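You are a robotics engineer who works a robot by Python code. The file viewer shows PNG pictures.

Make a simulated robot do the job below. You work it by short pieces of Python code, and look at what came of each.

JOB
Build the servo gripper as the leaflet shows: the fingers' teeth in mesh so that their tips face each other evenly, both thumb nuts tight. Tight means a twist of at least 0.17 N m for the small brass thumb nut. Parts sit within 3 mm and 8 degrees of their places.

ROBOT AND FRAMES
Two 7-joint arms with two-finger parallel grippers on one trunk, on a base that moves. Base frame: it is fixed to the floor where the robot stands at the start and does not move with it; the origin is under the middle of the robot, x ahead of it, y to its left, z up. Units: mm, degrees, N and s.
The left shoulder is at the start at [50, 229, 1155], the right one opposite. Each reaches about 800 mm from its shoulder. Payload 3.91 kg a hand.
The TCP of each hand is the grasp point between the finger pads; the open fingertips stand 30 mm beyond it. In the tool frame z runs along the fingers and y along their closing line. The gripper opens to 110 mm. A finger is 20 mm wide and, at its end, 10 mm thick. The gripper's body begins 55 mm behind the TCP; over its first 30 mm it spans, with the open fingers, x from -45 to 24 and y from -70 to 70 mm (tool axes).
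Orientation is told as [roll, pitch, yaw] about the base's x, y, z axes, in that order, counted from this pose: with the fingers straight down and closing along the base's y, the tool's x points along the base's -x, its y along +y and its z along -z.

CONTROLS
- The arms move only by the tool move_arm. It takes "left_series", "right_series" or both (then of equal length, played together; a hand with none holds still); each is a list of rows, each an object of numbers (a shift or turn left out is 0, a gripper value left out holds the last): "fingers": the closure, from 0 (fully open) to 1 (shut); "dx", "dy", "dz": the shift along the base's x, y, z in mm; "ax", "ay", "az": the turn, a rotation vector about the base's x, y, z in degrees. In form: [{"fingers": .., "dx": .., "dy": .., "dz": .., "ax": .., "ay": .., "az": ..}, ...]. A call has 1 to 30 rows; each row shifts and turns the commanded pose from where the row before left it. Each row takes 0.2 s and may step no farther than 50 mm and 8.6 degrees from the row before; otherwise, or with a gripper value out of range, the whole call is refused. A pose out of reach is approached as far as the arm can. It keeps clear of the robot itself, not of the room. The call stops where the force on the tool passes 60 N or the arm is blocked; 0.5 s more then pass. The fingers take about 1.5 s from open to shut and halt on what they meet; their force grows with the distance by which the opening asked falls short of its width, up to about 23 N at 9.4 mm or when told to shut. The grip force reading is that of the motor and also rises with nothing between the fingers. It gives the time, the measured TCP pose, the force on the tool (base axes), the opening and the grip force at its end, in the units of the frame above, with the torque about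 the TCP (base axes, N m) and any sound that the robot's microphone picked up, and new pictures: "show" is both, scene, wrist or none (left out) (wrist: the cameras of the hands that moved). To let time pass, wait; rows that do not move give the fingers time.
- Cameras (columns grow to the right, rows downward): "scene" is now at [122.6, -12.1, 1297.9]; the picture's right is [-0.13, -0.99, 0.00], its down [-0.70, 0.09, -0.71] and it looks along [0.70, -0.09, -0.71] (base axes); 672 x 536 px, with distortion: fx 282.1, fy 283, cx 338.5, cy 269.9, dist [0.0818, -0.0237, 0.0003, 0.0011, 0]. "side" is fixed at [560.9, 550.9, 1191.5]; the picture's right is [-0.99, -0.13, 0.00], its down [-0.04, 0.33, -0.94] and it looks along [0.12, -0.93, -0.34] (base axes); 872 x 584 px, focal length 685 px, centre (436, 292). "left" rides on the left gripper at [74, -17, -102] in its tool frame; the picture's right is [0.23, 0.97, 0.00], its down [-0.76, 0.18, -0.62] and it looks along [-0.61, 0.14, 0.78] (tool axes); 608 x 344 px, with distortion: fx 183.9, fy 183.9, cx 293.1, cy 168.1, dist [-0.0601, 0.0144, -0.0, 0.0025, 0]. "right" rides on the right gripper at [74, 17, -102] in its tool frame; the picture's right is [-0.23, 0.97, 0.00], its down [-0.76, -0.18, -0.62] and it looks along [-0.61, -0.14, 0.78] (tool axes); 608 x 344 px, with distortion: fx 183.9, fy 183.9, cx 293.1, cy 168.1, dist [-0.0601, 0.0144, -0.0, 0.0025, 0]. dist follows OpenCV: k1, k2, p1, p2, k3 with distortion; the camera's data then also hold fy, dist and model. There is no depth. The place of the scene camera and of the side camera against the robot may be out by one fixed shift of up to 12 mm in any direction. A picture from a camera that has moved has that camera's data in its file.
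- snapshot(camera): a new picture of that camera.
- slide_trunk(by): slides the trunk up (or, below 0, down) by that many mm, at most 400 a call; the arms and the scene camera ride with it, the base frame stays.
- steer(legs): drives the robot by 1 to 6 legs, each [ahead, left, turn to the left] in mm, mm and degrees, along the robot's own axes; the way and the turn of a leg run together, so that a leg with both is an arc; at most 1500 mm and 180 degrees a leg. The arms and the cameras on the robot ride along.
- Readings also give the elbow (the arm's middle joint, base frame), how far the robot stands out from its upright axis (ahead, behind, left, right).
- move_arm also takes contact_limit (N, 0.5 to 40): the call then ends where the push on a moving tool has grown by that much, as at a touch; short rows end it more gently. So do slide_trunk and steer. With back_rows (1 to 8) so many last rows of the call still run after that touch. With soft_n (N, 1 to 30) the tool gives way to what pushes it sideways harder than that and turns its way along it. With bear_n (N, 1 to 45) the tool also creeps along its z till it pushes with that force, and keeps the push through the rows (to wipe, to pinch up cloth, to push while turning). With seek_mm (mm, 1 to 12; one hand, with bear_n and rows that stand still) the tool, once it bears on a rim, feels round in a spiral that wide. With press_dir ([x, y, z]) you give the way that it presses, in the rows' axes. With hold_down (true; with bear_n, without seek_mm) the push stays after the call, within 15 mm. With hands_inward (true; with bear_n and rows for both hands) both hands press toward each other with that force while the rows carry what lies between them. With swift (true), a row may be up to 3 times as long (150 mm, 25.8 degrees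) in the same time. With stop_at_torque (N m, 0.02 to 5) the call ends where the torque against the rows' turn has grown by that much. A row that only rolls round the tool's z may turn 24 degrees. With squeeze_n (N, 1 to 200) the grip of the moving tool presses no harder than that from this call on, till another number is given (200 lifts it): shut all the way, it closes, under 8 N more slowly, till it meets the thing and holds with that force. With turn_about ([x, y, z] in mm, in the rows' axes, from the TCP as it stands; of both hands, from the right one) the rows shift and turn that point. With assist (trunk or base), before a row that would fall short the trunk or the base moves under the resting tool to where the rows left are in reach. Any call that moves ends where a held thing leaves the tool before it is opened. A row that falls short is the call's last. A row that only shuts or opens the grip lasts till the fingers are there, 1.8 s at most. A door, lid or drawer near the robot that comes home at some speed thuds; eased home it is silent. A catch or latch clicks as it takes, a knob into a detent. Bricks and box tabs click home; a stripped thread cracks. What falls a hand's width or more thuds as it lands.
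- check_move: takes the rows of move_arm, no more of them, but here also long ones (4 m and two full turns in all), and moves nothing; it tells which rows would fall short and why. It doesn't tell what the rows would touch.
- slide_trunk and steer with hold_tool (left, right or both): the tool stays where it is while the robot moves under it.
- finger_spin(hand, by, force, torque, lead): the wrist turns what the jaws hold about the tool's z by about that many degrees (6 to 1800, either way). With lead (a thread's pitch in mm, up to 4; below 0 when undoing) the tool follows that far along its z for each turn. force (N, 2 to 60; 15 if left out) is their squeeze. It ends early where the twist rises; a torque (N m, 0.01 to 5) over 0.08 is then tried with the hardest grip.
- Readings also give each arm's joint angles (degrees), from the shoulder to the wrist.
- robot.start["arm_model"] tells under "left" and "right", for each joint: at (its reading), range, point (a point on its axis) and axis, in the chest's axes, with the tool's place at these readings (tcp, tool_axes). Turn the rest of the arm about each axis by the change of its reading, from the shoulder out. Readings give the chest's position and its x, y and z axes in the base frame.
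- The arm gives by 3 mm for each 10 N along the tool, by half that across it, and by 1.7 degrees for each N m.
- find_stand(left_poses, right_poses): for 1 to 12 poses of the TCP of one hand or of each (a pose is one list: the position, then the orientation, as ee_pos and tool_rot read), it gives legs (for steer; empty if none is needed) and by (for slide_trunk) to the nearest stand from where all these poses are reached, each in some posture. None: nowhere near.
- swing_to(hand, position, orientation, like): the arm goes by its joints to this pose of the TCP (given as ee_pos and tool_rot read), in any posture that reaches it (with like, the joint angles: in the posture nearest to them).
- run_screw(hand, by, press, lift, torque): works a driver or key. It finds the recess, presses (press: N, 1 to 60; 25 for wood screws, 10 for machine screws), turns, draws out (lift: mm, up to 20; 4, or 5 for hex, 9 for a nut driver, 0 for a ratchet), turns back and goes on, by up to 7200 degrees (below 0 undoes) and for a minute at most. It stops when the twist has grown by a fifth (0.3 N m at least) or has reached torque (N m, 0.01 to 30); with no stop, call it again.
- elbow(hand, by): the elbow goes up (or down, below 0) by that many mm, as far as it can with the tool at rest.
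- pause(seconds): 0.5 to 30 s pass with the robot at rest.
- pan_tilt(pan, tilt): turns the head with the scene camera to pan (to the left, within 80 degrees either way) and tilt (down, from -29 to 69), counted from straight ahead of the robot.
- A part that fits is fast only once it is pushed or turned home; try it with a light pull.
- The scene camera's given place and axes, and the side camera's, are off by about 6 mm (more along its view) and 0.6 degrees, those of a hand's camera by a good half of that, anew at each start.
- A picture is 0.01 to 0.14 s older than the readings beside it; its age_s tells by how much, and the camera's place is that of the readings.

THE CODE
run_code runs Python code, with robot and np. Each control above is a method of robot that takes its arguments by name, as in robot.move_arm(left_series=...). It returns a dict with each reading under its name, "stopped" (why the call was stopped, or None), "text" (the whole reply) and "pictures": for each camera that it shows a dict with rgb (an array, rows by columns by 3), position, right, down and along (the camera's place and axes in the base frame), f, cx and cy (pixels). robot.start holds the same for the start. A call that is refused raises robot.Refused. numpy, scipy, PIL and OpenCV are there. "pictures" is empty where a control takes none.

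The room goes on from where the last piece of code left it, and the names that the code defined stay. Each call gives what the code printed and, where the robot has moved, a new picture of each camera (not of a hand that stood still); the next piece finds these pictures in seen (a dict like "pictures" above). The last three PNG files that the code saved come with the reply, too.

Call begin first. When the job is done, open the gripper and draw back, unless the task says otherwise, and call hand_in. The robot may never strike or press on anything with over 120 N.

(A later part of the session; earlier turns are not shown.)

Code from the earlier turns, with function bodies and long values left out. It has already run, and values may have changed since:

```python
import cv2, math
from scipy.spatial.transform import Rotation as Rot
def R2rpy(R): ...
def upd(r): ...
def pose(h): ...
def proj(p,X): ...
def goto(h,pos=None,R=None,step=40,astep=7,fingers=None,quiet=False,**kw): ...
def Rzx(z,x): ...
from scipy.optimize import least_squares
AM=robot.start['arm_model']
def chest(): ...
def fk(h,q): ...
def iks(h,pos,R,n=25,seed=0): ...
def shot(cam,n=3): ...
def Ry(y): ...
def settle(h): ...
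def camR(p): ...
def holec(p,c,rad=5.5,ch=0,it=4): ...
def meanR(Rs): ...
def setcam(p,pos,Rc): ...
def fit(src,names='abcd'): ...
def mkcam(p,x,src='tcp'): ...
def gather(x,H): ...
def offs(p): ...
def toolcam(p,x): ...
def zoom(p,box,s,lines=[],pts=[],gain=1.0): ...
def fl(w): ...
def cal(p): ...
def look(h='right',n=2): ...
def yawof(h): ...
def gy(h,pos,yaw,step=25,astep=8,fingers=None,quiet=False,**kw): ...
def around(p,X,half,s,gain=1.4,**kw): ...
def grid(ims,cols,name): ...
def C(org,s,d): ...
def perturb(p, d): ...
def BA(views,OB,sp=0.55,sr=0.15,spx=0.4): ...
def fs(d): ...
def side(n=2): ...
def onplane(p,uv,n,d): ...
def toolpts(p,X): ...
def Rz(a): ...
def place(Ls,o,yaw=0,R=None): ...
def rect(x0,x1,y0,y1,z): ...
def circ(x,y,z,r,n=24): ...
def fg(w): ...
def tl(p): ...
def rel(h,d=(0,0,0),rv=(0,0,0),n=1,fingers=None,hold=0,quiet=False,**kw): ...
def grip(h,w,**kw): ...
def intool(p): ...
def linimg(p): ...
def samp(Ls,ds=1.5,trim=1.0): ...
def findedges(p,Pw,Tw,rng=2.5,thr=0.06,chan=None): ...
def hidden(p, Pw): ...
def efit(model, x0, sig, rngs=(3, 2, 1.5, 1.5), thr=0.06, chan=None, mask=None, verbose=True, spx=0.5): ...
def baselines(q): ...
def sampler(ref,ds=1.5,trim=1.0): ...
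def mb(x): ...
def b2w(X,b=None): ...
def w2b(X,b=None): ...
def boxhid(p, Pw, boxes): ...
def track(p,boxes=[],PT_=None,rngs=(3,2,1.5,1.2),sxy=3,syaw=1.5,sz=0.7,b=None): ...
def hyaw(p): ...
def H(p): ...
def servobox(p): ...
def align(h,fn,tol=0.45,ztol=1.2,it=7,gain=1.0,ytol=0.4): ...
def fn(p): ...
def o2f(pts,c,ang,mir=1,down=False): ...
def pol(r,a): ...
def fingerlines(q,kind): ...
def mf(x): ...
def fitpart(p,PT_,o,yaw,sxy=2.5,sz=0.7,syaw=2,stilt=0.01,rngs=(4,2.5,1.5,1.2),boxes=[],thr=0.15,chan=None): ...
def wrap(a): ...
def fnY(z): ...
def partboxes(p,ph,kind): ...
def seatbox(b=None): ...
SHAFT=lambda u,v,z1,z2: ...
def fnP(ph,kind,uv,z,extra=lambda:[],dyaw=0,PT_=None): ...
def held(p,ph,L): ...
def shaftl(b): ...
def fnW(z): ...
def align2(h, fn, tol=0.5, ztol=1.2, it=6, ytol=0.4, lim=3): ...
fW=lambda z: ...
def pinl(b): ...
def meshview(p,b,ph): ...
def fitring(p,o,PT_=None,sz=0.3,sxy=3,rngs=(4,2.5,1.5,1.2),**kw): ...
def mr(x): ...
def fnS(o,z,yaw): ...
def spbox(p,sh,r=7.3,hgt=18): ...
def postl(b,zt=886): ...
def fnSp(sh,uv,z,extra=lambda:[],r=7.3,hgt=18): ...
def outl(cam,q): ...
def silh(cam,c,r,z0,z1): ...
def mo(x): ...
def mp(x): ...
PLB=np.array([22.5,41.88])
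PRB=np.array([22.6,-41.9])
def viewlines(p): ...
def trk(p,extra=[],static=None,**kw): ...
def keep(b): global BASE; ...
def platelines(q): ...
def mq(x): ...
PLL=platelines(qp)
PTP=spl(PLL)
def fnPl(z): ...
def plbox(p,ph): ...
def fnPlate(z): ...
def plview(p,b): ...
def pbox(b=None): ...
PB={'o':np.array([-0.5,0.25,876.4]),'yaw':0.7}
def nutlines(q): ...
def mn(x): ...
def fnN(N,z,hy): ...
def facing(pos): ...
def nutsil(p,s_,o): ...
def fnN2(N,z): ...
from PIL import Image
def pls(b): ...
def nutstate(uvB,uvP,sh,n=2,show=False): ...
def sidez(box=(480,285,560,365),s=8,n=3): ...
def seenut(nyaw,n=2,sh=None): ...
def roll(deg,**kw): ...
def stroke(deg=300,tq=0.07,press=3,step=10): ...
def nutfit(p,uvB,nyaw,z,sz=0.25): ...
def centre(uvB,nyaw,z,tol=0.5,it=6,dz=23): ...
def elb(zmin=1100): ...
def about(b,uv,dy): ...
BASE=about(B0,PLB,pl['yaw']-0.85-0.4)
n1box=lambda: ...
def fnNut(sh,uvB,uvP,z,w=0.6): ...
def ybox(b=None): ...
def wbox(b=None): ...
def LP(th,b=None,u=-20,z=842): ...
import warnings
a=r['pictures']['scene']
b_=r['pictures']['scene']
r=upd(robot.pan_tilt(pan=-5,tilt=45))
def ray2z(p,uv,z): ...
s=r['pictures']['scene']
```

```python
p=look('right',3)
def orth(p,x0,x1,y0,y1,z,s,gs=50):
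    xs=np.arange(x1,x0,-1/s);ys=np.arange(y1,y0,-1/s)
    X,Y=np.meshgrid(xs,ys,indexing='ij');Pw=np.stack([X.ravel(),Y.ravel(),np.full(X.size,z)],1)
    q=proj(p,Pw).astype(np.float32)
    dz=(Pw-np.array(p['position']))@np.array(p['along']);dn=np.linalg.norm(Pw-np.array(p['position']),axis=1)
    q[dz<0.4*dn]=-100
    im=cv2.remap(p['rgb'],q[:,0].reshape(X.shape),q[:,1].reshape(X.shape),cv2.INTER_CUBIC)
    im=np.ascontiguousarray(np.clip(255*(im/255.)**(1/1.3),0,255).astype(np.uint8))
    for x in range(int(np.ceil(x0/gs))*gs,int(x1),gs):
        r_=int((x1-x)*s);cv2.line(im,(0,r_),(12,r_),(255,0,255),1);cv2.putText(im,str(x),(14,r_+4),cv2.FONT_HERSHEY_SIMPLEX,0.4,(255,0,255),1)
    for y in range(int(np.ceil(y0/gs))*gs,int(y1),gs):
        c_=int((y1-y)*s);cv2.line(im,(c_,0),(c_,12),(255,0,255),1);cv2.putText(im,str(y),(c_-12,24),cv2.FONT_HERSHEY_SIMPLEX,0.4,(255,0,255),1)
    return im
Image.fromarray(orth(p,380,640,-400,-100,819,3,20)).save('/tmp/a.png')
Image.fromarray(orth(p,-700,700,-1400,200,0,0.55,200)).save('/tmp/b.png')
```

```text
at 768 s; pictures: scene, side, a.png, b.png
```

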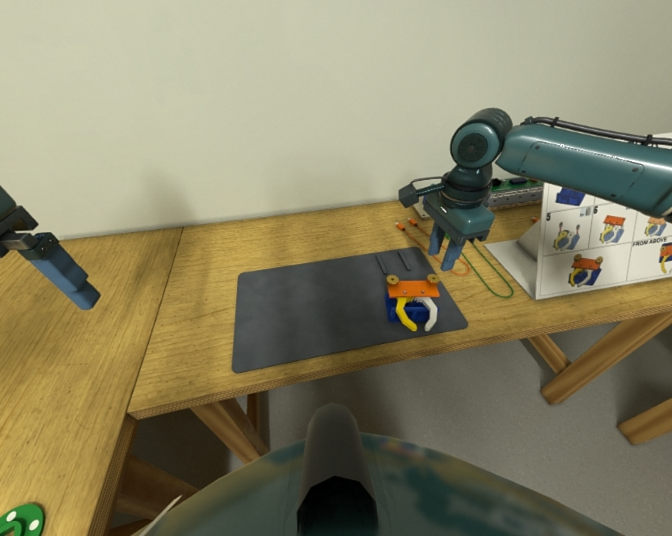

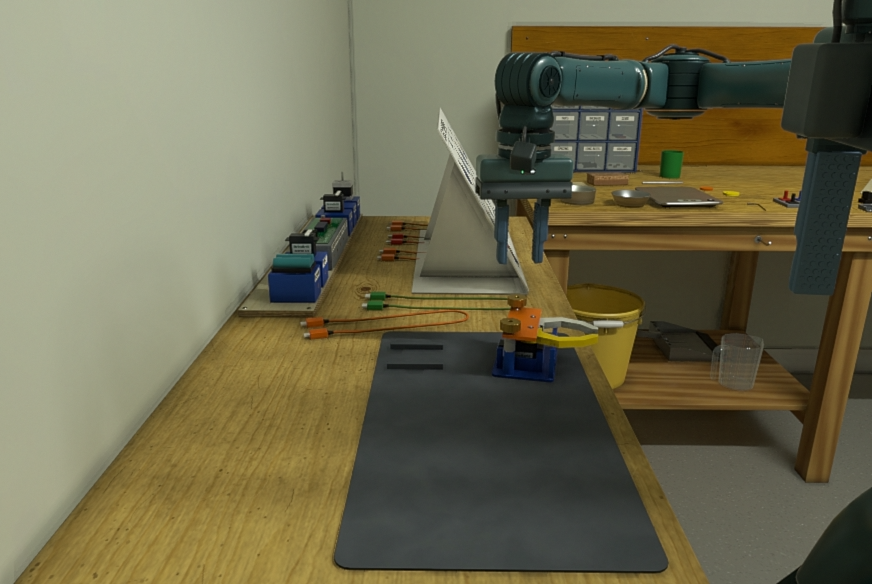

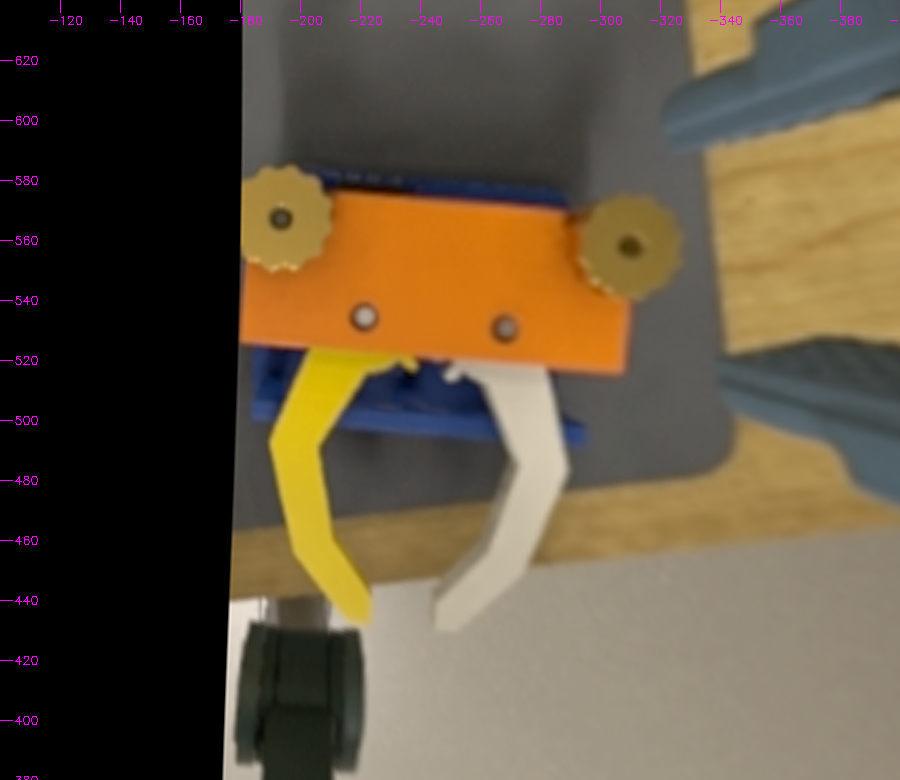

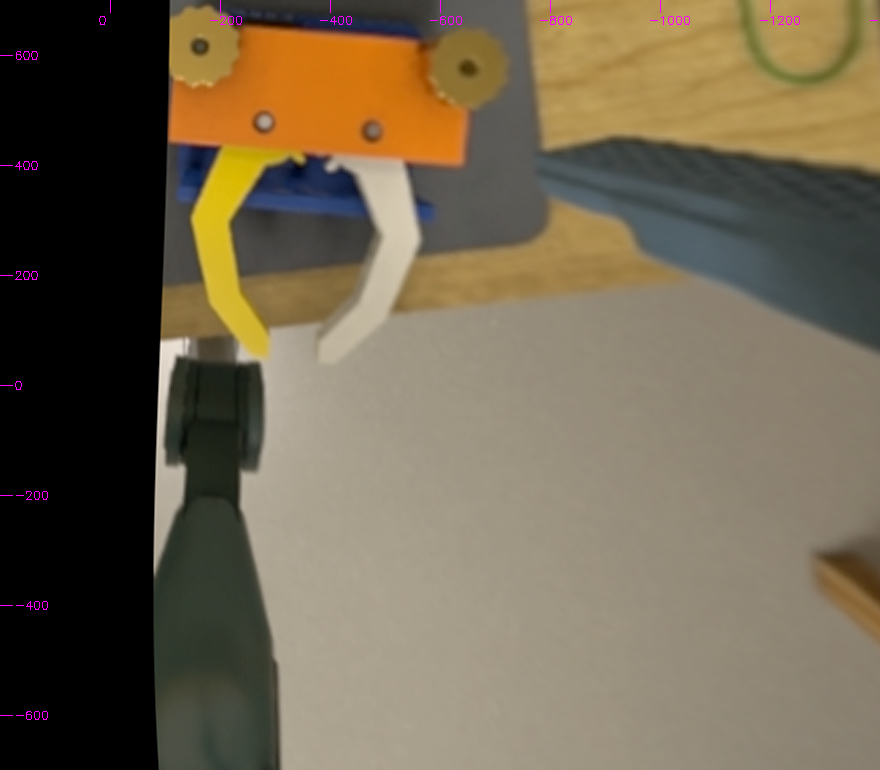

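```python
gy('right',(570,-240,1010),0,step=15)
r=upd(robot.steer(legs=[[-60,-150,0]],hold_tool='right'));print(r['stopped'],r['robot x, y, heading'],r['right_ee_pos'],r['left_ee_pos'],r['right_elbow'],r['right_joint angles'])
r=upd(robot.slide_trunk(by=-55,hold_tool='right'));print(r['stopped']);print(r['text'])
r=upd(robot.pan_tilt(pan=0,tilt=42))
```

```text
right pos [569.8, -239.9, 1011.3] rot [-0.1, 0.1, -0.2] F [-0.9, -0.1, -1.1] T [0.01, 0.02, -0.04] w 34.0 gf 0.0
None [-0.1, -199.5, 0.0] [569.8, -234.1, 1011.9] [337.5, 105.5, 1103.1] [357.9, -447.2, 1165.5] [91.2, 6.3, -83.5, 55.7, 87.3, -96.3, 49.2]
None
clock: 776.6
left_ee_pos: [337.3, 105.6, 1048.2]
left_tool_rot: [-0.1, 0.0, 0.0]
left_contact_force: [0.4, -0.4, 0.9]
left_ft_torque: [-0.01, -0.01, 0.01]
left_grip_width: 109.9
left_grip_force: 0.0
left_joint angles: [102.7, 73.8, -77.0, 123.3, -72.6, 108.8, -127.3]
left_elbow: [155.0, 319.8, 1134.1]
right_ee_pos: [569.9, -234.4, 1012.2]
right_tool_rot: [-0.1, 0.1, -0.1]
right_contact_force: [0.0, 0.4, 0.7]
right_ft_torque: [0.0, -0.01, -0.02]
right_grip_width: 34.0
right_grip_force: 0.0
right_joint angles: [96.3, 5.0, -81.6, 52.7, 89.6, -101.0, 48.0]
right_elbow: [356.7, -439.4, 1145.1]
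trunk travel left (down, up): [-325.0, 178.0]
robot x, y, heading: [0.0, -199.6, 0.0]
stands out: [618.0, 295.0, 586.0, 304.0]
chest position: [-0.8, -203.6, 1107.0]
chest axes: [[1.0, -0.0019, -0.0001], [0.0019, 1.0, 0.0], [0.0001, 0.0, 1.0]]
head pan, tilt: [-4.9, 45.0]
at 778 s; pictures: scene, right, left, side
```

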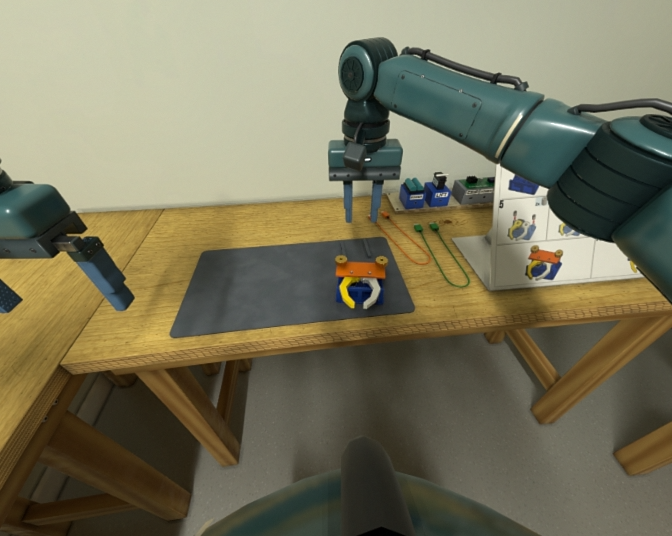

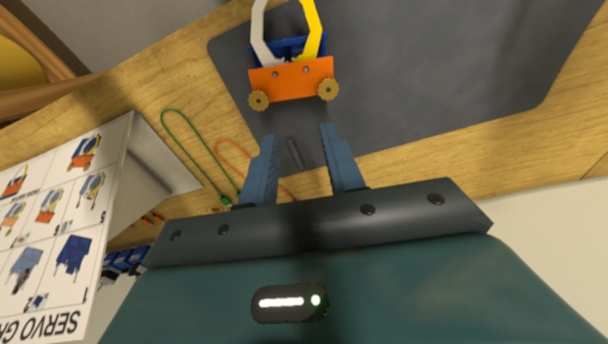

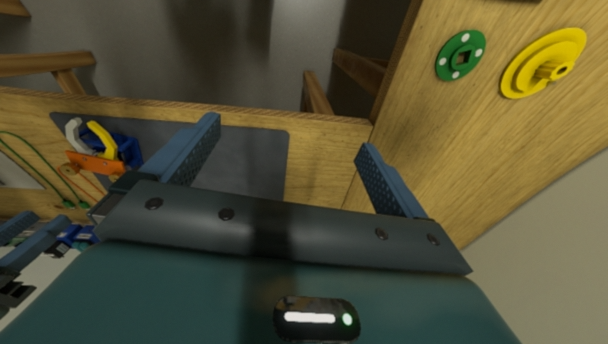

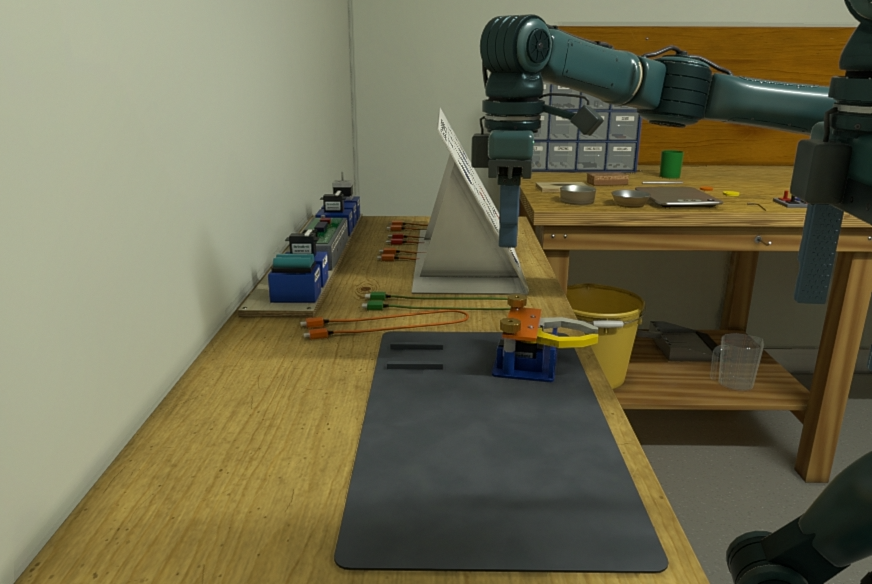

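```python
def ik1(h,pos,R,q0,w=0.05):
    rg=np.array(AM[h]['range']);q0=np.array(q0,float)
    def f(q):
        p,Rr,_=fk(h,q);return np.r_[p-pos,Rot.from_matrix(Rr@R.T).as_rotvec(degrees=True)*3,w*(q-q0)]
    s=least_squares(f,np.clip(q0,rg[:,0]+1,rg[:,1]-1),bounds=(rg[:,0],rg[:,1]));return s.x,np.linalg.norm(s.fun[:6])
PF,RF=LP(20);qF,e=ik1('left',PF,RF,[45,12,-88,104,-25,-82,-92]);print(qF.round(0),e,fk('left',qF)[2][3].round(0))
PW_=np.array([390,-150,990.]);qW,e=ik1('left',PW_,RF,qF);print(qW.round(0),e,fk('left',qW)[2][3].round(0))
PA,_=LP(20,u=-125,z=842+10);qA,e=ik1('left',PA,RF,qF);print(PA,qA.round(0),e,fk('left',qA)[2][3].round(0))
q0=np.array(r['left_joint angles'])
for t in np.linspace(0,1,11):
    q=q0+(qW-q0)*t;P_,R_,pts=fk('left',q)
    print(round(t,1),'tip',(P_+30*R_[:,2]).round(0),'cam',(P_+R_@[90,-17,-102]).round(0),'wrist',pts[5].round(0),'elbow',pts[3].round(0))
```

```text
[ 49.  15. -85. 106. -19. -83. -97.] 0.012869121186532223 [280.  87. 908.]
[  55.   25.  -76.  143.   -8. -110. -108.] 0.045614439262548157 [289. 137. 943.]
[ 383.41334893 -219.91623501  862.2606043 ] [  43.   16.  -91.  122.  -28. -100.  -98.] 0.02132019234239227 [255.  92. 884.]
0.0 tip [ 338.  104. 1017.] cam [ 248.   87. 1149.] wrist [ 337.  104. 1237.] elbow [ 152.  317. 1134.]
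0.1 tip [ 349.   -5. 1005.] cam [ 256.   32. 1130.] wrist [ 345.   71. 1211.] elbow [ 178.  307. 1129.]
0.2 tip [ 343. -106. 1020.] cam [ 254.  -24. 1126.] wrist [ 347.   39. 1185.] elbow [ 203.  295. 1120.]
0.3 tip [ 332. -186. 1057.] cam [ 249.  -73. 1136.] wrist [ 343.    9. 1159.] elbow [ 226.  281. 1106.]
0.4 tip [ 332. -237. 1105.] cam [ 248. -110. 1156.] wrist [ 334.  -19. 1135.] elbow [ 247.  265. 1089.]
0.5 tip [ 349. -260. 1146.] cam [ 256. -133. 1177.] wrist [ 320.  -45. 1113.] elbow [ 264.  247. 1069.]
0.6 tip [ 381. -261. 1165.] cam [ 274. -144. 1191.] wrist [ 303.  -68. 1093.] elbow [ 277.  228. 1046.]
0.7 tip [ 418. -245. 1153.] cam [ 297. -146. 1190.] wrist [ 283.  -88. 1078.] elbow [ 287.  207. 1021.]
0.8 tip [ 443. -220. 1109.] cam [ 318. -142. 1173.] wrist [ 260. -106. 1066.] elbow [292. 185. 995.]
0.9 tip [ 445. -189. 1046.] cam [ 329. -136. 1144.] wrist [ 236. -120. 1059.] elbow [292. 161. 969.]
1.0 tip [ 418. -153.  980.] cam [ 327. -126. 1109.] wrist [ 212. -131. 1055.] elbow [289. 137. 943.]
at 778 s; pictures: none, as the robot has not moved
```

```python
r=gy('right',(540,-390,1030),0,step=25)
print(r['right_elbow'],r['right_joint angles'])
PW_=np.array([385,-218,905.]);qW,e=ik1('left',PW_,RF,qF);print(qW.round(0),e,fk('left',qW)[2][3].round(0))
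q0=np.array(r['left_joint angles'])
rp=fk('right',r['right_joint angles'])[2]
def segd(P,A,B):
    t=np.clip((P-A)@(B-A)/((B-A)@(B-A)),0,1);return np.linalg.norm(P-A-t*(B-A))
for t in np.linspace(0,1,11):
    q=q0+(qW-q0)*t;P_,R_,pts=fk('left',q);tip=P_+30*R_[:,2]
    print(round(t,1),'tip',tip.round(0),'cam',(P_+R_@[90,-17,-102]).round(0),'wrist',pts[5].round(0),'elbow',pts[3].round(0),'to right arm',round(min(segd(tip,rp[3],rp[5]),segd(tip,rp[1],rp[3]))))
print(R2rpy(RF))
```

```text
right pos [539.8, -389.4, 1030.3] rot [0.0, 0.1, -0.1] F [0.0, -0.9, 1.0] T [-0.01, 0.0, 0.01] w 34.0 gf 0.0
[318.3, -578.2, 1139.1] [96.4, 31.6, -78.0, 75.7, 91.7, -106.3, 44.8]
[  47.   15.  -87.  128.  -23. -105. -103.] 0.02676388483971353 [273.  84. 893.]
0.0 tip [ 338.  105. 1017.] cam [ 247.   88. 1149.] wrist [ 337.  105. 1237.] elbow [ 153.  317. 1130.] to right arm 571
0.1 tip [357.  -1. 995.] cam [ 265.   31. 1123.] wrist [ 355.   70. 1203.] elbow [ 185.  304. 1123.] to right arm 484
0.2 tip [ 359. -102.  996.] cam [ 272.  -28. 1109.] wrist [ 366.   35. 1167.] elbow [ 214.  289. 1110.] to right arm 406
0.3 tip [ 357. -187. 1016.] cam [ 275.  -83. 1108.] wrist [ 368.    1. 1131.] elbow [ 240.  270. 1092.] to right arm 335
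0.4 tip [ 362. -247. 1047.] cam [ 280. -127. 1114.] wrist [ 363.  -33. 1095.] elbow [ 262.  250. 1069.] to right arm 272
0.5 tip [ 380. -283. 1072.] cam [ 290. -160. 1122.] wrist [ 350.  -65. 1061.] elbow [ 279.  226. 1043.] to right arm 225
0.6 tip [ 409. -296. 1080.] cam [ 306. -181. 1124.] wrist [ 330.  -97. 1032.] elbow [ 290.  201. 1013.] to right arm 199
0.7 tip [ 438. -292. 1061.] cam [ 324. -192. 1113.] wrist [ 305. -126. 1007.] elbow [295. 174. 982.] to right arm 205
0.8 tip [ 455. -276. 1016.] cam [ 336. -197. 1090.] wrist [ 275. -153.  988.] elbow [294. 145. 951.] to right arm 244
0.9 tip [ 449. -251.  956.] cam [ 337. -197. 1058.] wrist [ 242. -177.  975.] elbow [286. 115. 921.] to right arm 307
1.0 tip [ 413. -221.  895.] cam [ 322. -194. 1024.] wrist [ 207. -199.  970.] elbow [273.  84. 893.] to right arm 380
[  0.          70.         174.00330971]
at 779 s; pictures: scene, right, side
```

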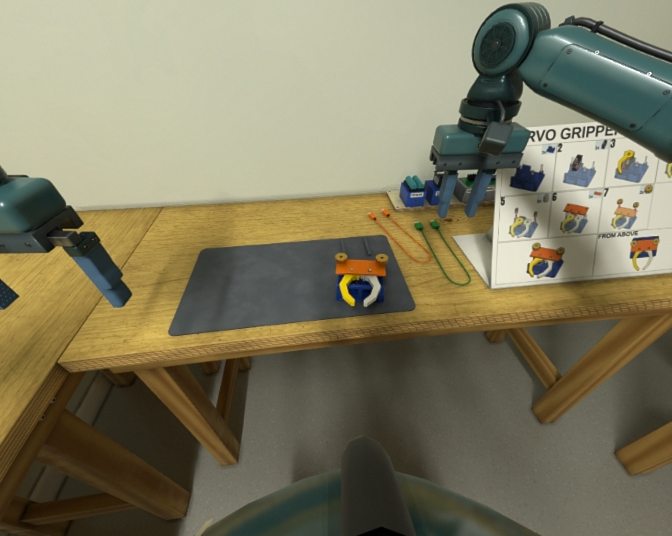

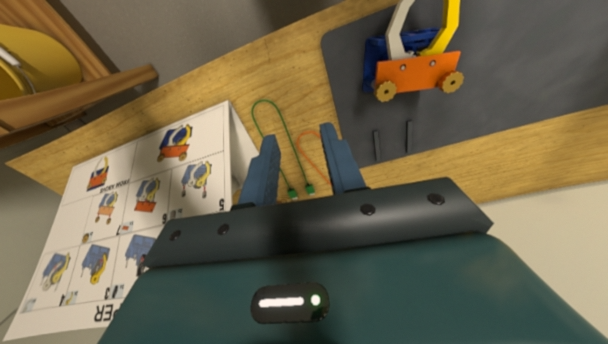

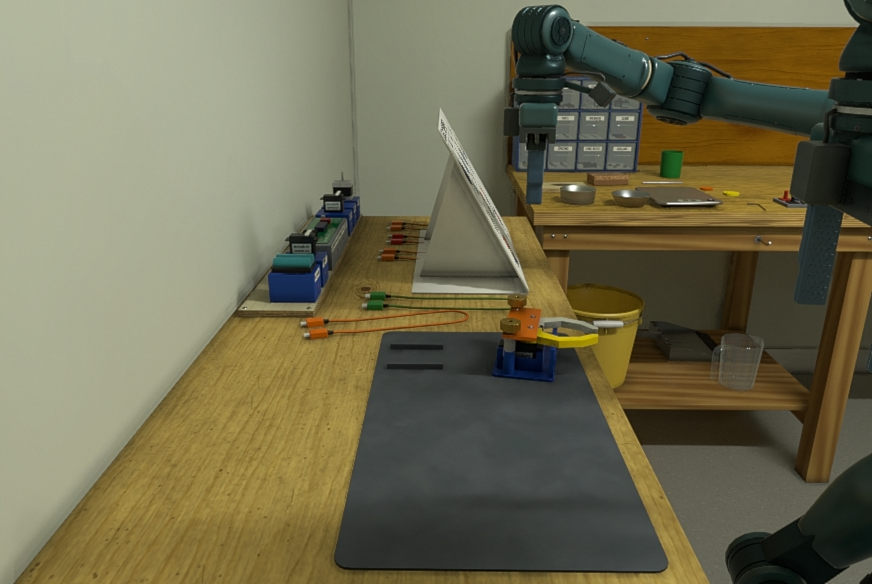

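```python
PW_=np.array([400,-220,945.]);qW,e=ik1('left',PW_,RF,qF);print(qW.round(0),e,fk('left',qW)[2][3].round(0))
try:
    r=upd(robot.swing_to(hand='left',position=[float(v) for v in PW_],orientation=[float(v) for v in R2rpy(RF)],like=[float(v) for v in qW]))
    print(r['stopped']);print(r['text'])
except robot.Refused as ex: print('refused',ex)
```

```text
[  52.   13.  -82.  129.  -16. -107. -106.] 0.03244365243692099 [292.  75. 913.]
None
clock: 784.8
left_ee_pos: [400.3, -220.8, 944.2]
left_tool_rot: [-0.2, 70.2, 174.0]
left_contact_force: [1.1, -0.6, -0.4]
left_ft_torque: [-0.01, 0.03, 0.01]
left_grip_width: 109.9
left_grip_force: 0.1
left_joint angles: [61.1, 13.6, -90.2, 128.4, -9.6, -109.1, -95.9]
left_elbow: [316.7, 78.6, 957.0]
right_ee_pos: [539.6, -389.0, 1030.8]
right_tool_rot: [-0.1, 0.1, -0.1]
right_contact_force: [0.9, 0.1, -1.0]
right_ft_torque: [0.01, 0.0, -0.05]
right_grip_width: 34.0
right_grip_force: 0.0
right_joint angles: [96.4, 31.7, -78.7, 75.9, 91.8, -105.7, 44.9]
right_elbow: [319.6, -579.4, 1141.8]
trunk travel left (down, up): [-325.0, 178.0]
robot x, y, heading: [0.0, -199.6, 0.0]
stands out: [589.0, 295.0, 341.0, 443.0]
chest position: [-0.6, -202.9, 1105.2]
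chest axes: [[1.0, -0.0019, 0.0], [0.0019, 1.0, 0.0], [0.0, 0.0, 1.0]]
head pan, tilt: [-0.1, 42.0]
at 785 s; pictures: scene, left, side
```

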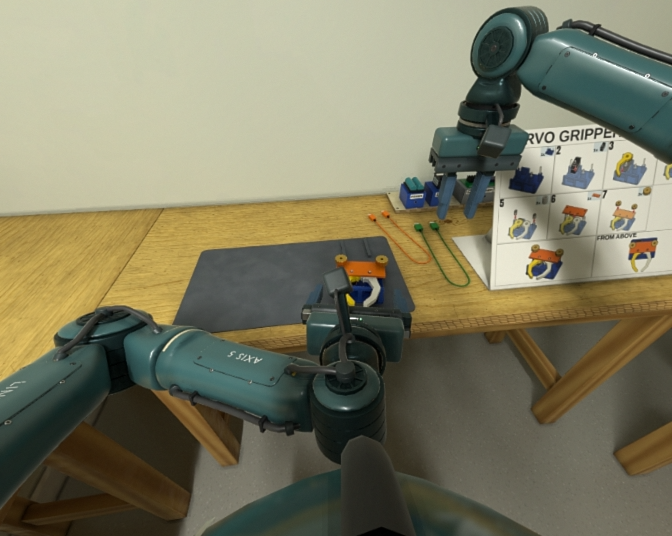

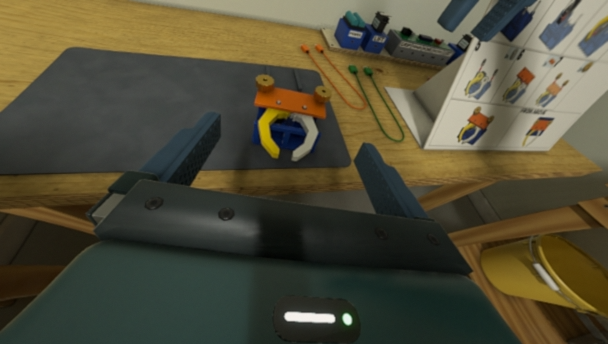

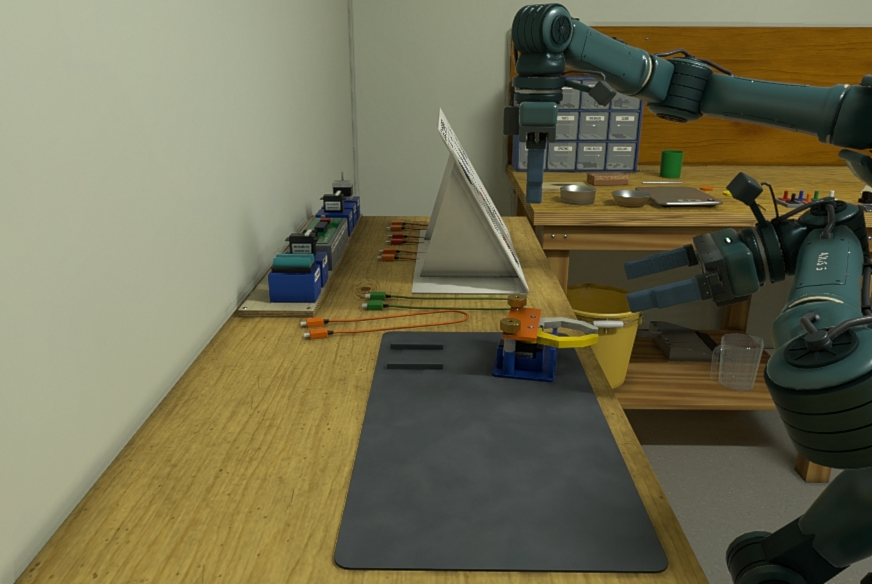

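```python
gy('right',(565,-238,1030),0,step=25)
gy('right',(565,-238,975),0,step=15,contact_limit=5)
nbx=lambda:[(b2w((PLB[0],PLB[1],891.5)),np.eye(3),(-13.5,-13.5,-14),(13.5,13.5,0.5)),(b2w((PRB[0],PRB[1],893)),np.eye(3),(-13.5,-13.5,-14),(13.5,13.5,0.5))]
p=look('right',3)
b=trk(p,nbx()+pbox(),rngs=(6,4,3,2,1.5),sxy=6);print(b);keep(b)
pl=fitpart(p,PTP,b2w(PB['o'],b),b['yaw']+PB['yaw'],boxes=nbx());print(pl['o'],pl['yaw'])
PA,RF=LP(20,u=-105,z=850);print(PA)
r=goto('left',PA+[0,0,45],RF,step=12,contact_limit=4)
r=goto('left',PA,RF,step=8,contact_limit=3)
print(r['left_joint angles'],r['left_elbow'])
p=look('right',3)
wall=[np.array([[-32.6,-46.7,861],[-32.6,46.7,861],[-27.1,46.7,861],[-27.1,-46.7,861],[-32.6,-46.7,861]]),np.array([[-32.6,-46.7,823],[-32.6,46.7,823]])]
grid([around(p,b2w((-30,0,850),b),(110,80),6,lines=place(wall,b['o'],b['yaw'])+place(PLL,pl['o'],pl['yaw']))],1,'/tmp/a.png')
```

```text
right pos [565.4, -241.9, 1028.8] rot [-0.1, 0.2, -0.1] F [0.3, -0.6, -0.3] T [-0.01, -0.01, 0.0] w 34.0 gf 0.1
right pos [563.8, -234.0, 974.0] rot [-0.1, 0.1, -0.1] F [-0.6, -0.3, 0.6] T [-0.02, 0.04, 0.01] w 34.0 gf 0.0
edges 225 median px 0.36
{'o': array([ 536.52101722, -235.70066878,   -1.80120004]), 'yaw': np.float64(-5.998861836223543)}
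edges 138 median px 0.23
[ 536.03209656 -235.33409271  875.34044449] -4.737457285528583
[ 404.05959509 -221.78107267  860.2606043 ]
left pos [404.6, -219.3, 906.6] rot [0.0, 69.8, 174.1] F [-0.2, -0.4, -0.1] T [-0.03, 0.0, -0.01] w 109.9 gf 0.1
left pos [403.0, -223.3, 859.0] rot [-0.1, 70.4, 174.0] F [0.8, -0.4, 0.8] T [-0.01, 0.01, 0.01] w 109.9 gf 0.0
[54.5, 15.0, -99.4, 119.1, -19.2, -100.6, -87.9] [297.5, 87.7, 925.7]
at 795 s; pictures: scene, right, left, side, a.png
```

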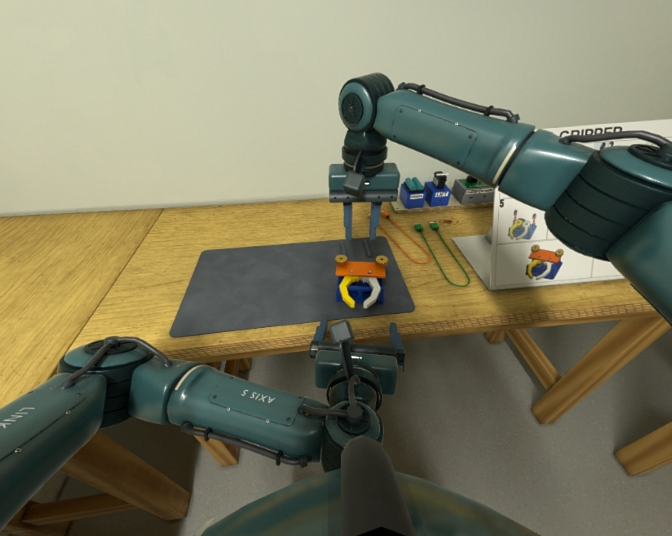

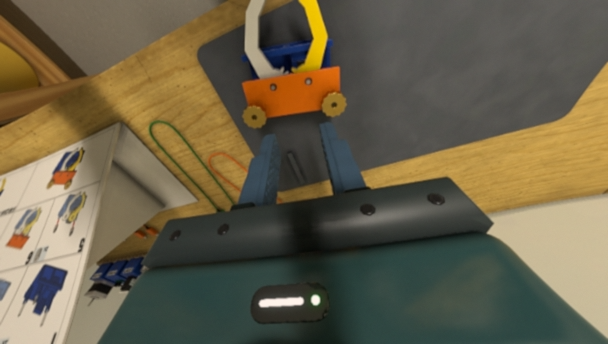

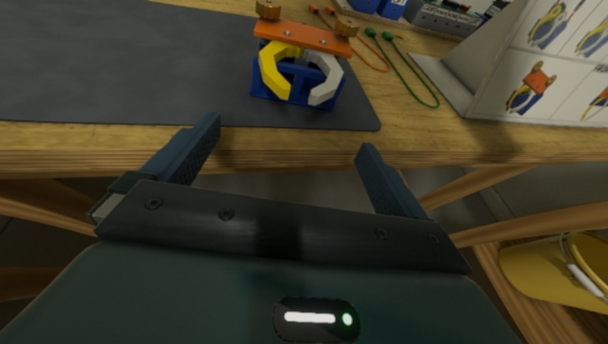

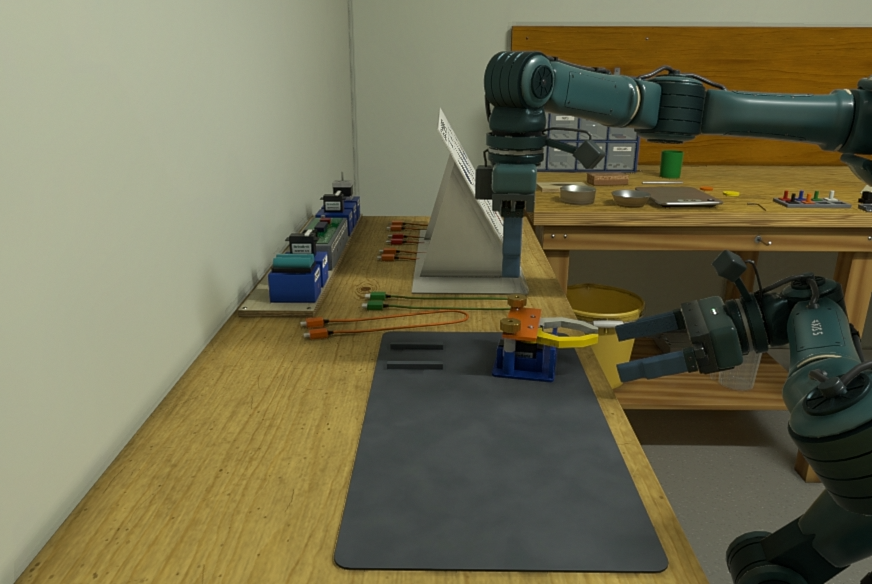

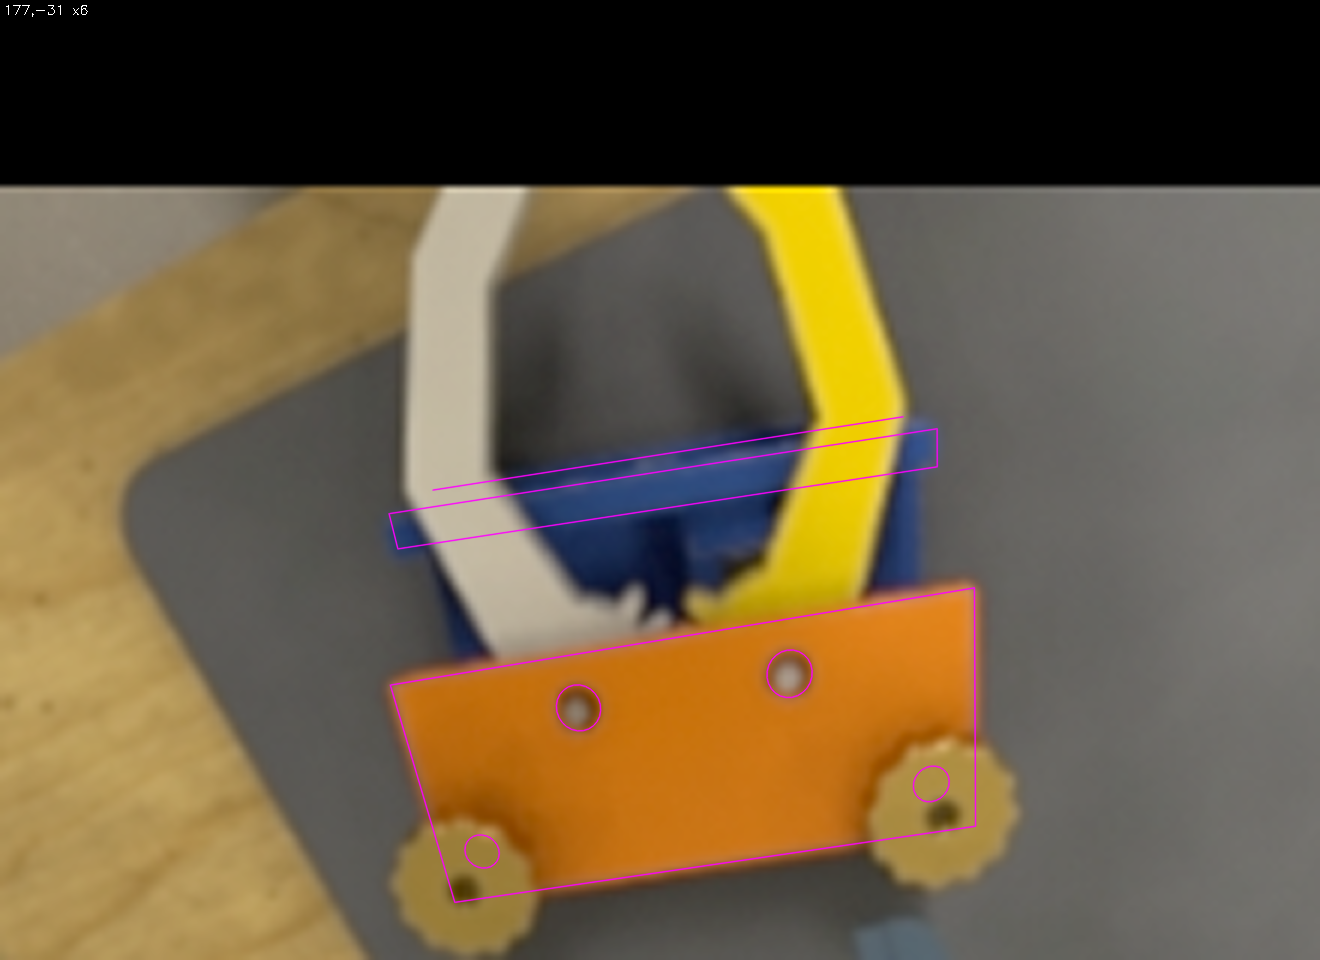

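```python
pL=shot('left',4)
wf=[np.array([[-32.6,-46.7,863],[-32.6,46.7,863],[-32.6,46.7,825.5],[-32.6,-46.7,825.5],[-32.6,-46.7,863]])]
grid([around(pL,b2w((-20,0,860)),(65,55),9,gain=1.8,lines=place(wf,BASE['o'],BASE['yaw'])),around(pL,b2w((-20,0,860)),(65,55),9,gain=1.8)],1,'/tmp/a.png')
```

```text
at 795 s; pictures: a.png
```

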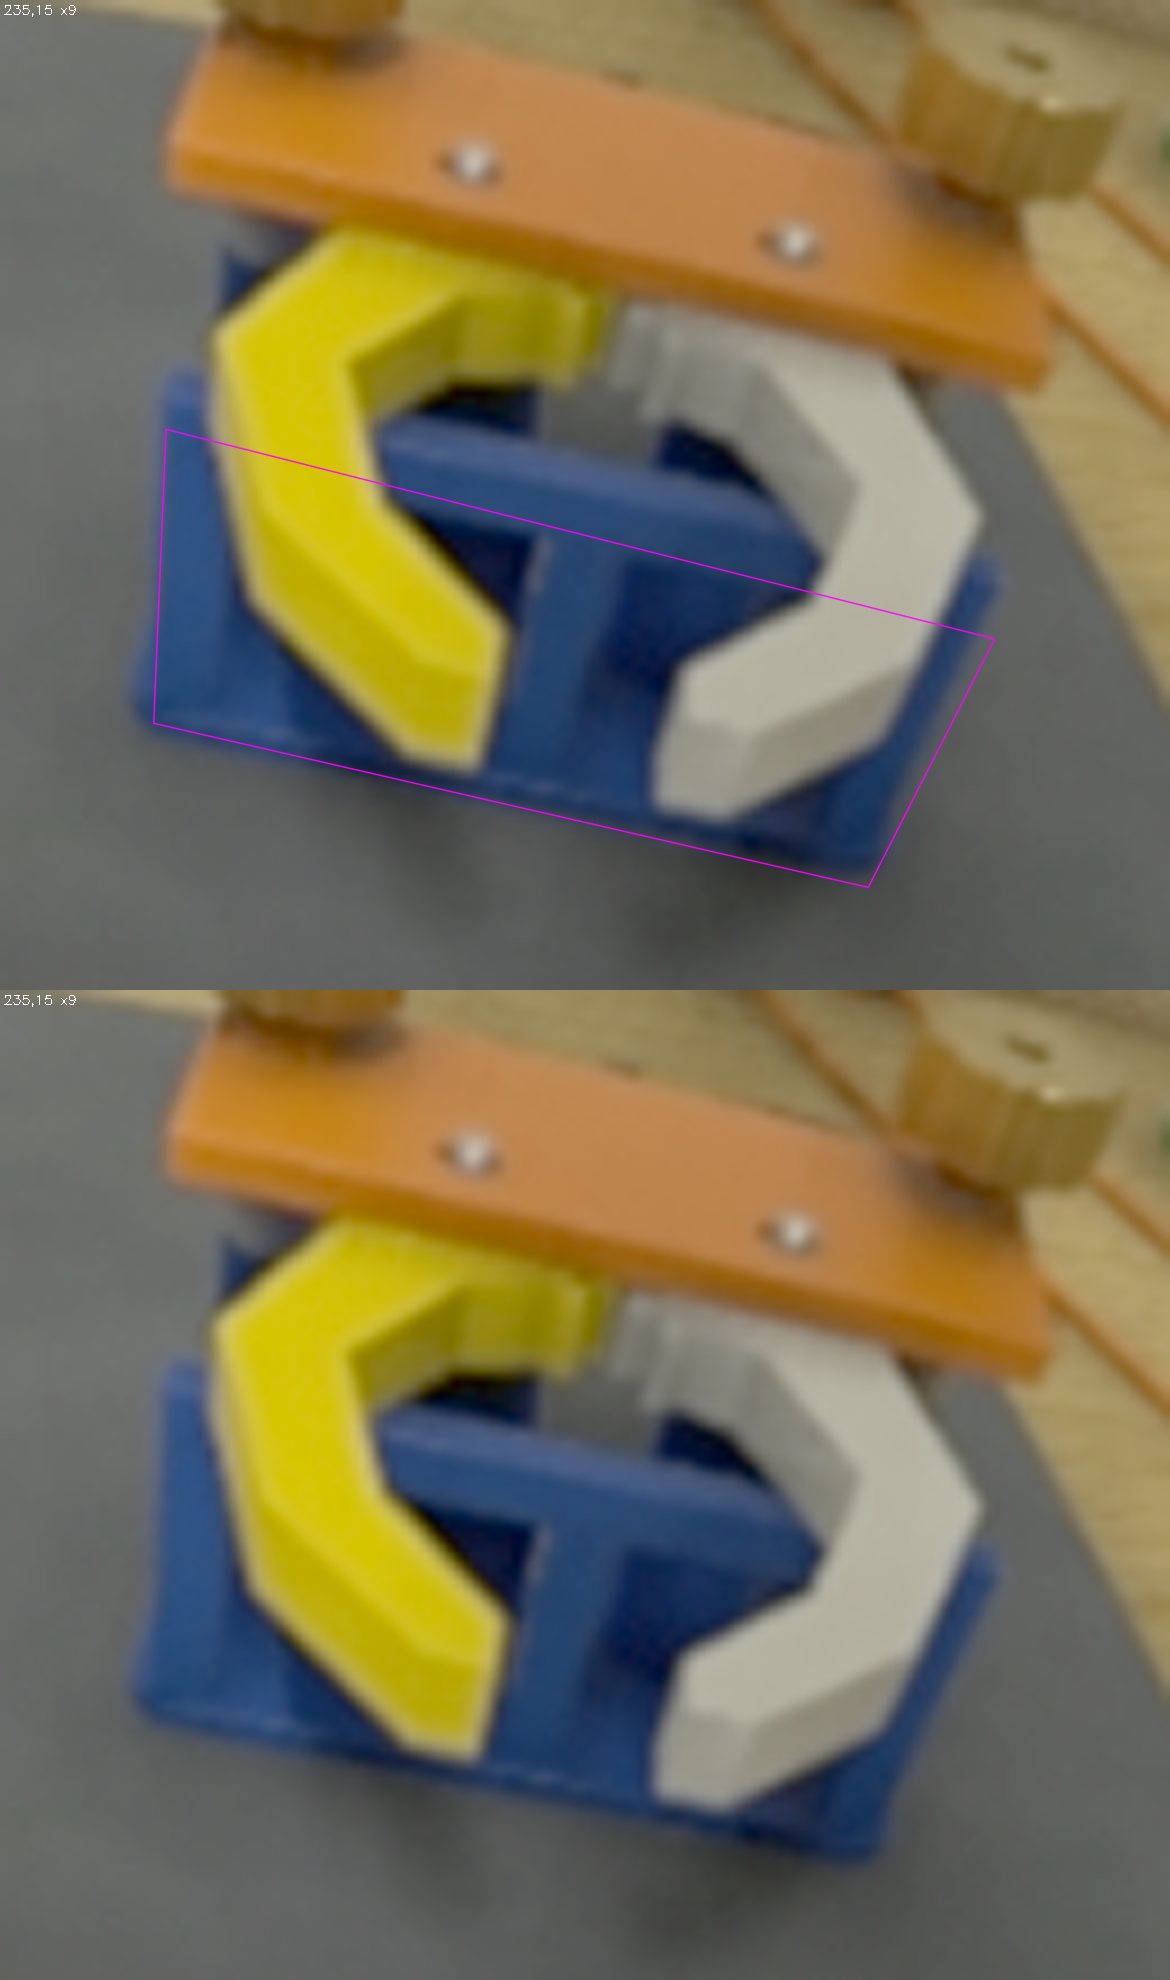

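```python
gy('right',(535,-205,975),100,step=15)
PA,RF=LP(20,u=-42,z=847)
r=goto('left',PA,RF,step=6,contact_limit=2.5)
p=look('right',3)
b=trk(p,nbx()+pbox(),rngs=(4,3,2,1.5),sxy=4);print(b)
pt,Rl=pose('left')
def lfing(pt,Rl,w):
    out=[]
    for s in (1,-1):
        out.append(np.array([[x,s*(w/2+y),z] for x,y,z in ((10,0,-30),(10,0,30),(10,10,30),(10,10,5))])@Rl.T+pt)
        out.append(np.array([[x,s*(w/2+y),z] for x,y,z in ((10,0,30),(-10,0,30),(-10,0,-30))])@Rl.T+pt)
    return out
print('left tips in base',w2b(pt+30*Rl[:,2],b))
grid([around(p,b2w((-40,0,850),b),(90,90),6,lines=place(wall,b['o'],b['yaw'])+lfing(pt-[0,0,2.5],Rl,110))],1,'/tmp/a.png')
```

```text
right pos [533.2, -205.3, 974.6] rot [0.3, -0.2, 100.6] F [-1.2, -0.3, -0.7] T [-0.01, 0.03, 0.0] w 34.0 gf 0.1
left pos [465.6, -228.7, 859.0] rot [0.1, 69.9, 174.1] F [-0.5, -0.5, 0.7] T [0.02, 0.03, 0.02] w 109.9 gf 0.1
edges 274 median px 0.24
{'o': array([ 536.20063724, -237.10930704,   -1.44138133]), 'yaw': np.float64(-6.4818622436684)}
left tips in base [-43.32422768   0.57412772 849.9316062 ]
at 801 s; pictures: scene, right, left, side, a.png
```

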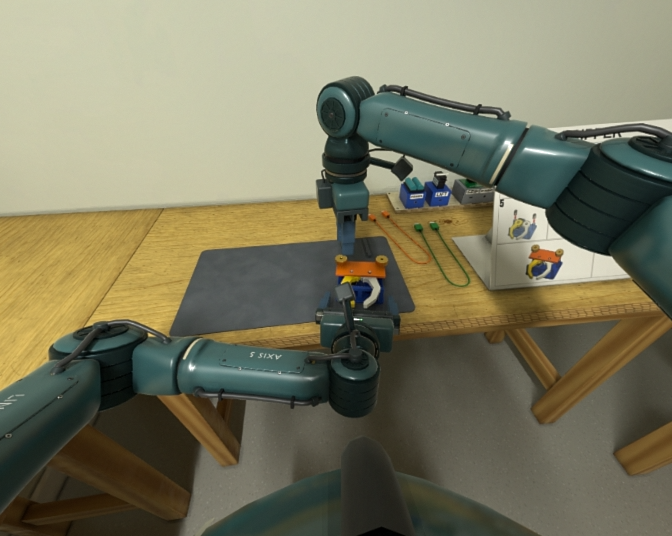

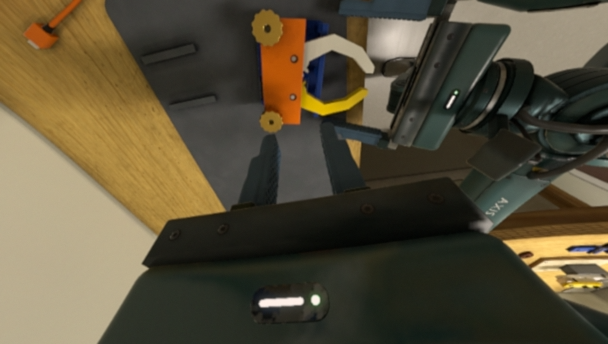

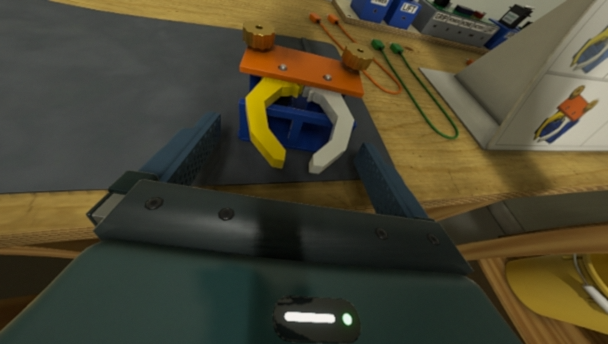

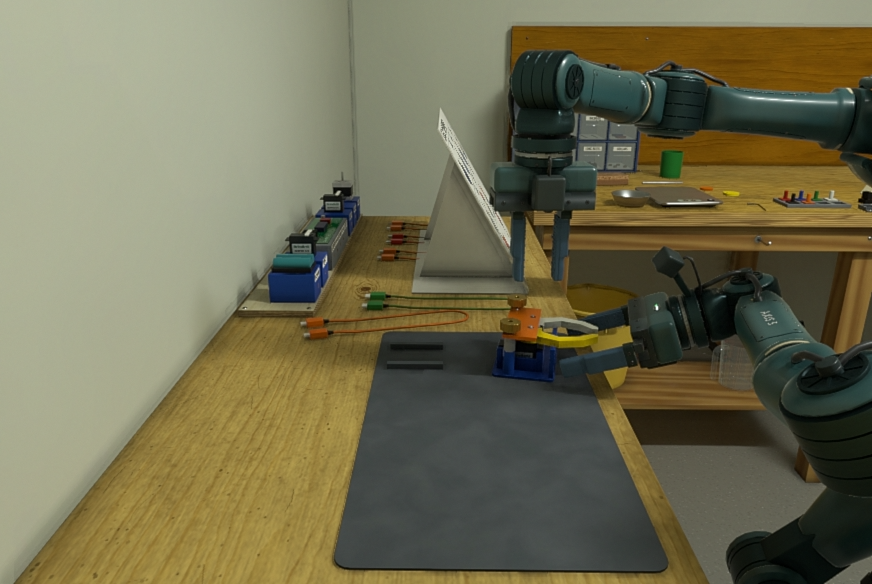

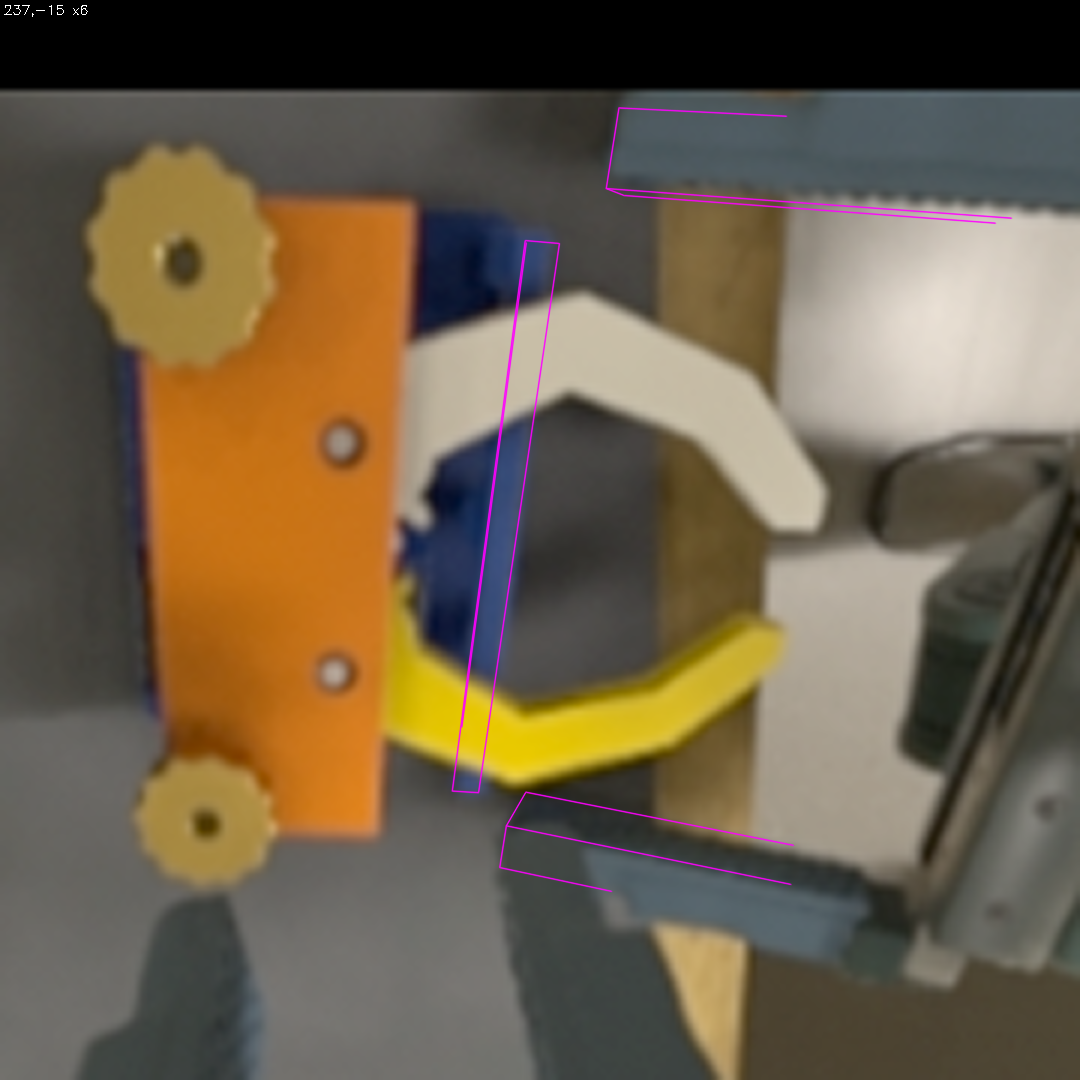

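```python
BASE={'o':np.array([536.4,-236.6,0]),'yaw':-5.7}
PA,RF=LP(20,u=-19,z=845.5)
r=goto('left',PA,RF,step=4,contact_limit=2.5)
print(robot.pause(seconds=0.7)['left_mean force'])
p=look('right',3);pt,Rl=pose('left');print('left tips in base',w2b(pt+30*Rl[:,2]))
i0=around(p,b2w((-40,0,850)),(90,90),4,lines=place(wall,BASE['o'],BASE['yaw'])+lfing(pt-[0,0,2.5],Rl,110))
i1=sidez((480,270,660,450),4)
grid([i0,i1],2,'/tmp/a.png')
```

```text
left pos [491.1, -232.0, 855.8] rot [0.1, 69.9, 174.1] F [0.1, 0.3, 0.4] T [-0.02, -0.02, 0.01] w 109.9 gf 0.1
[-0.21, 0.05, 0.13]
left tips in base [-17.65897459  -0.10242587 845.59022487]
at 804 s; pictures: scene, left, side, a.png
```

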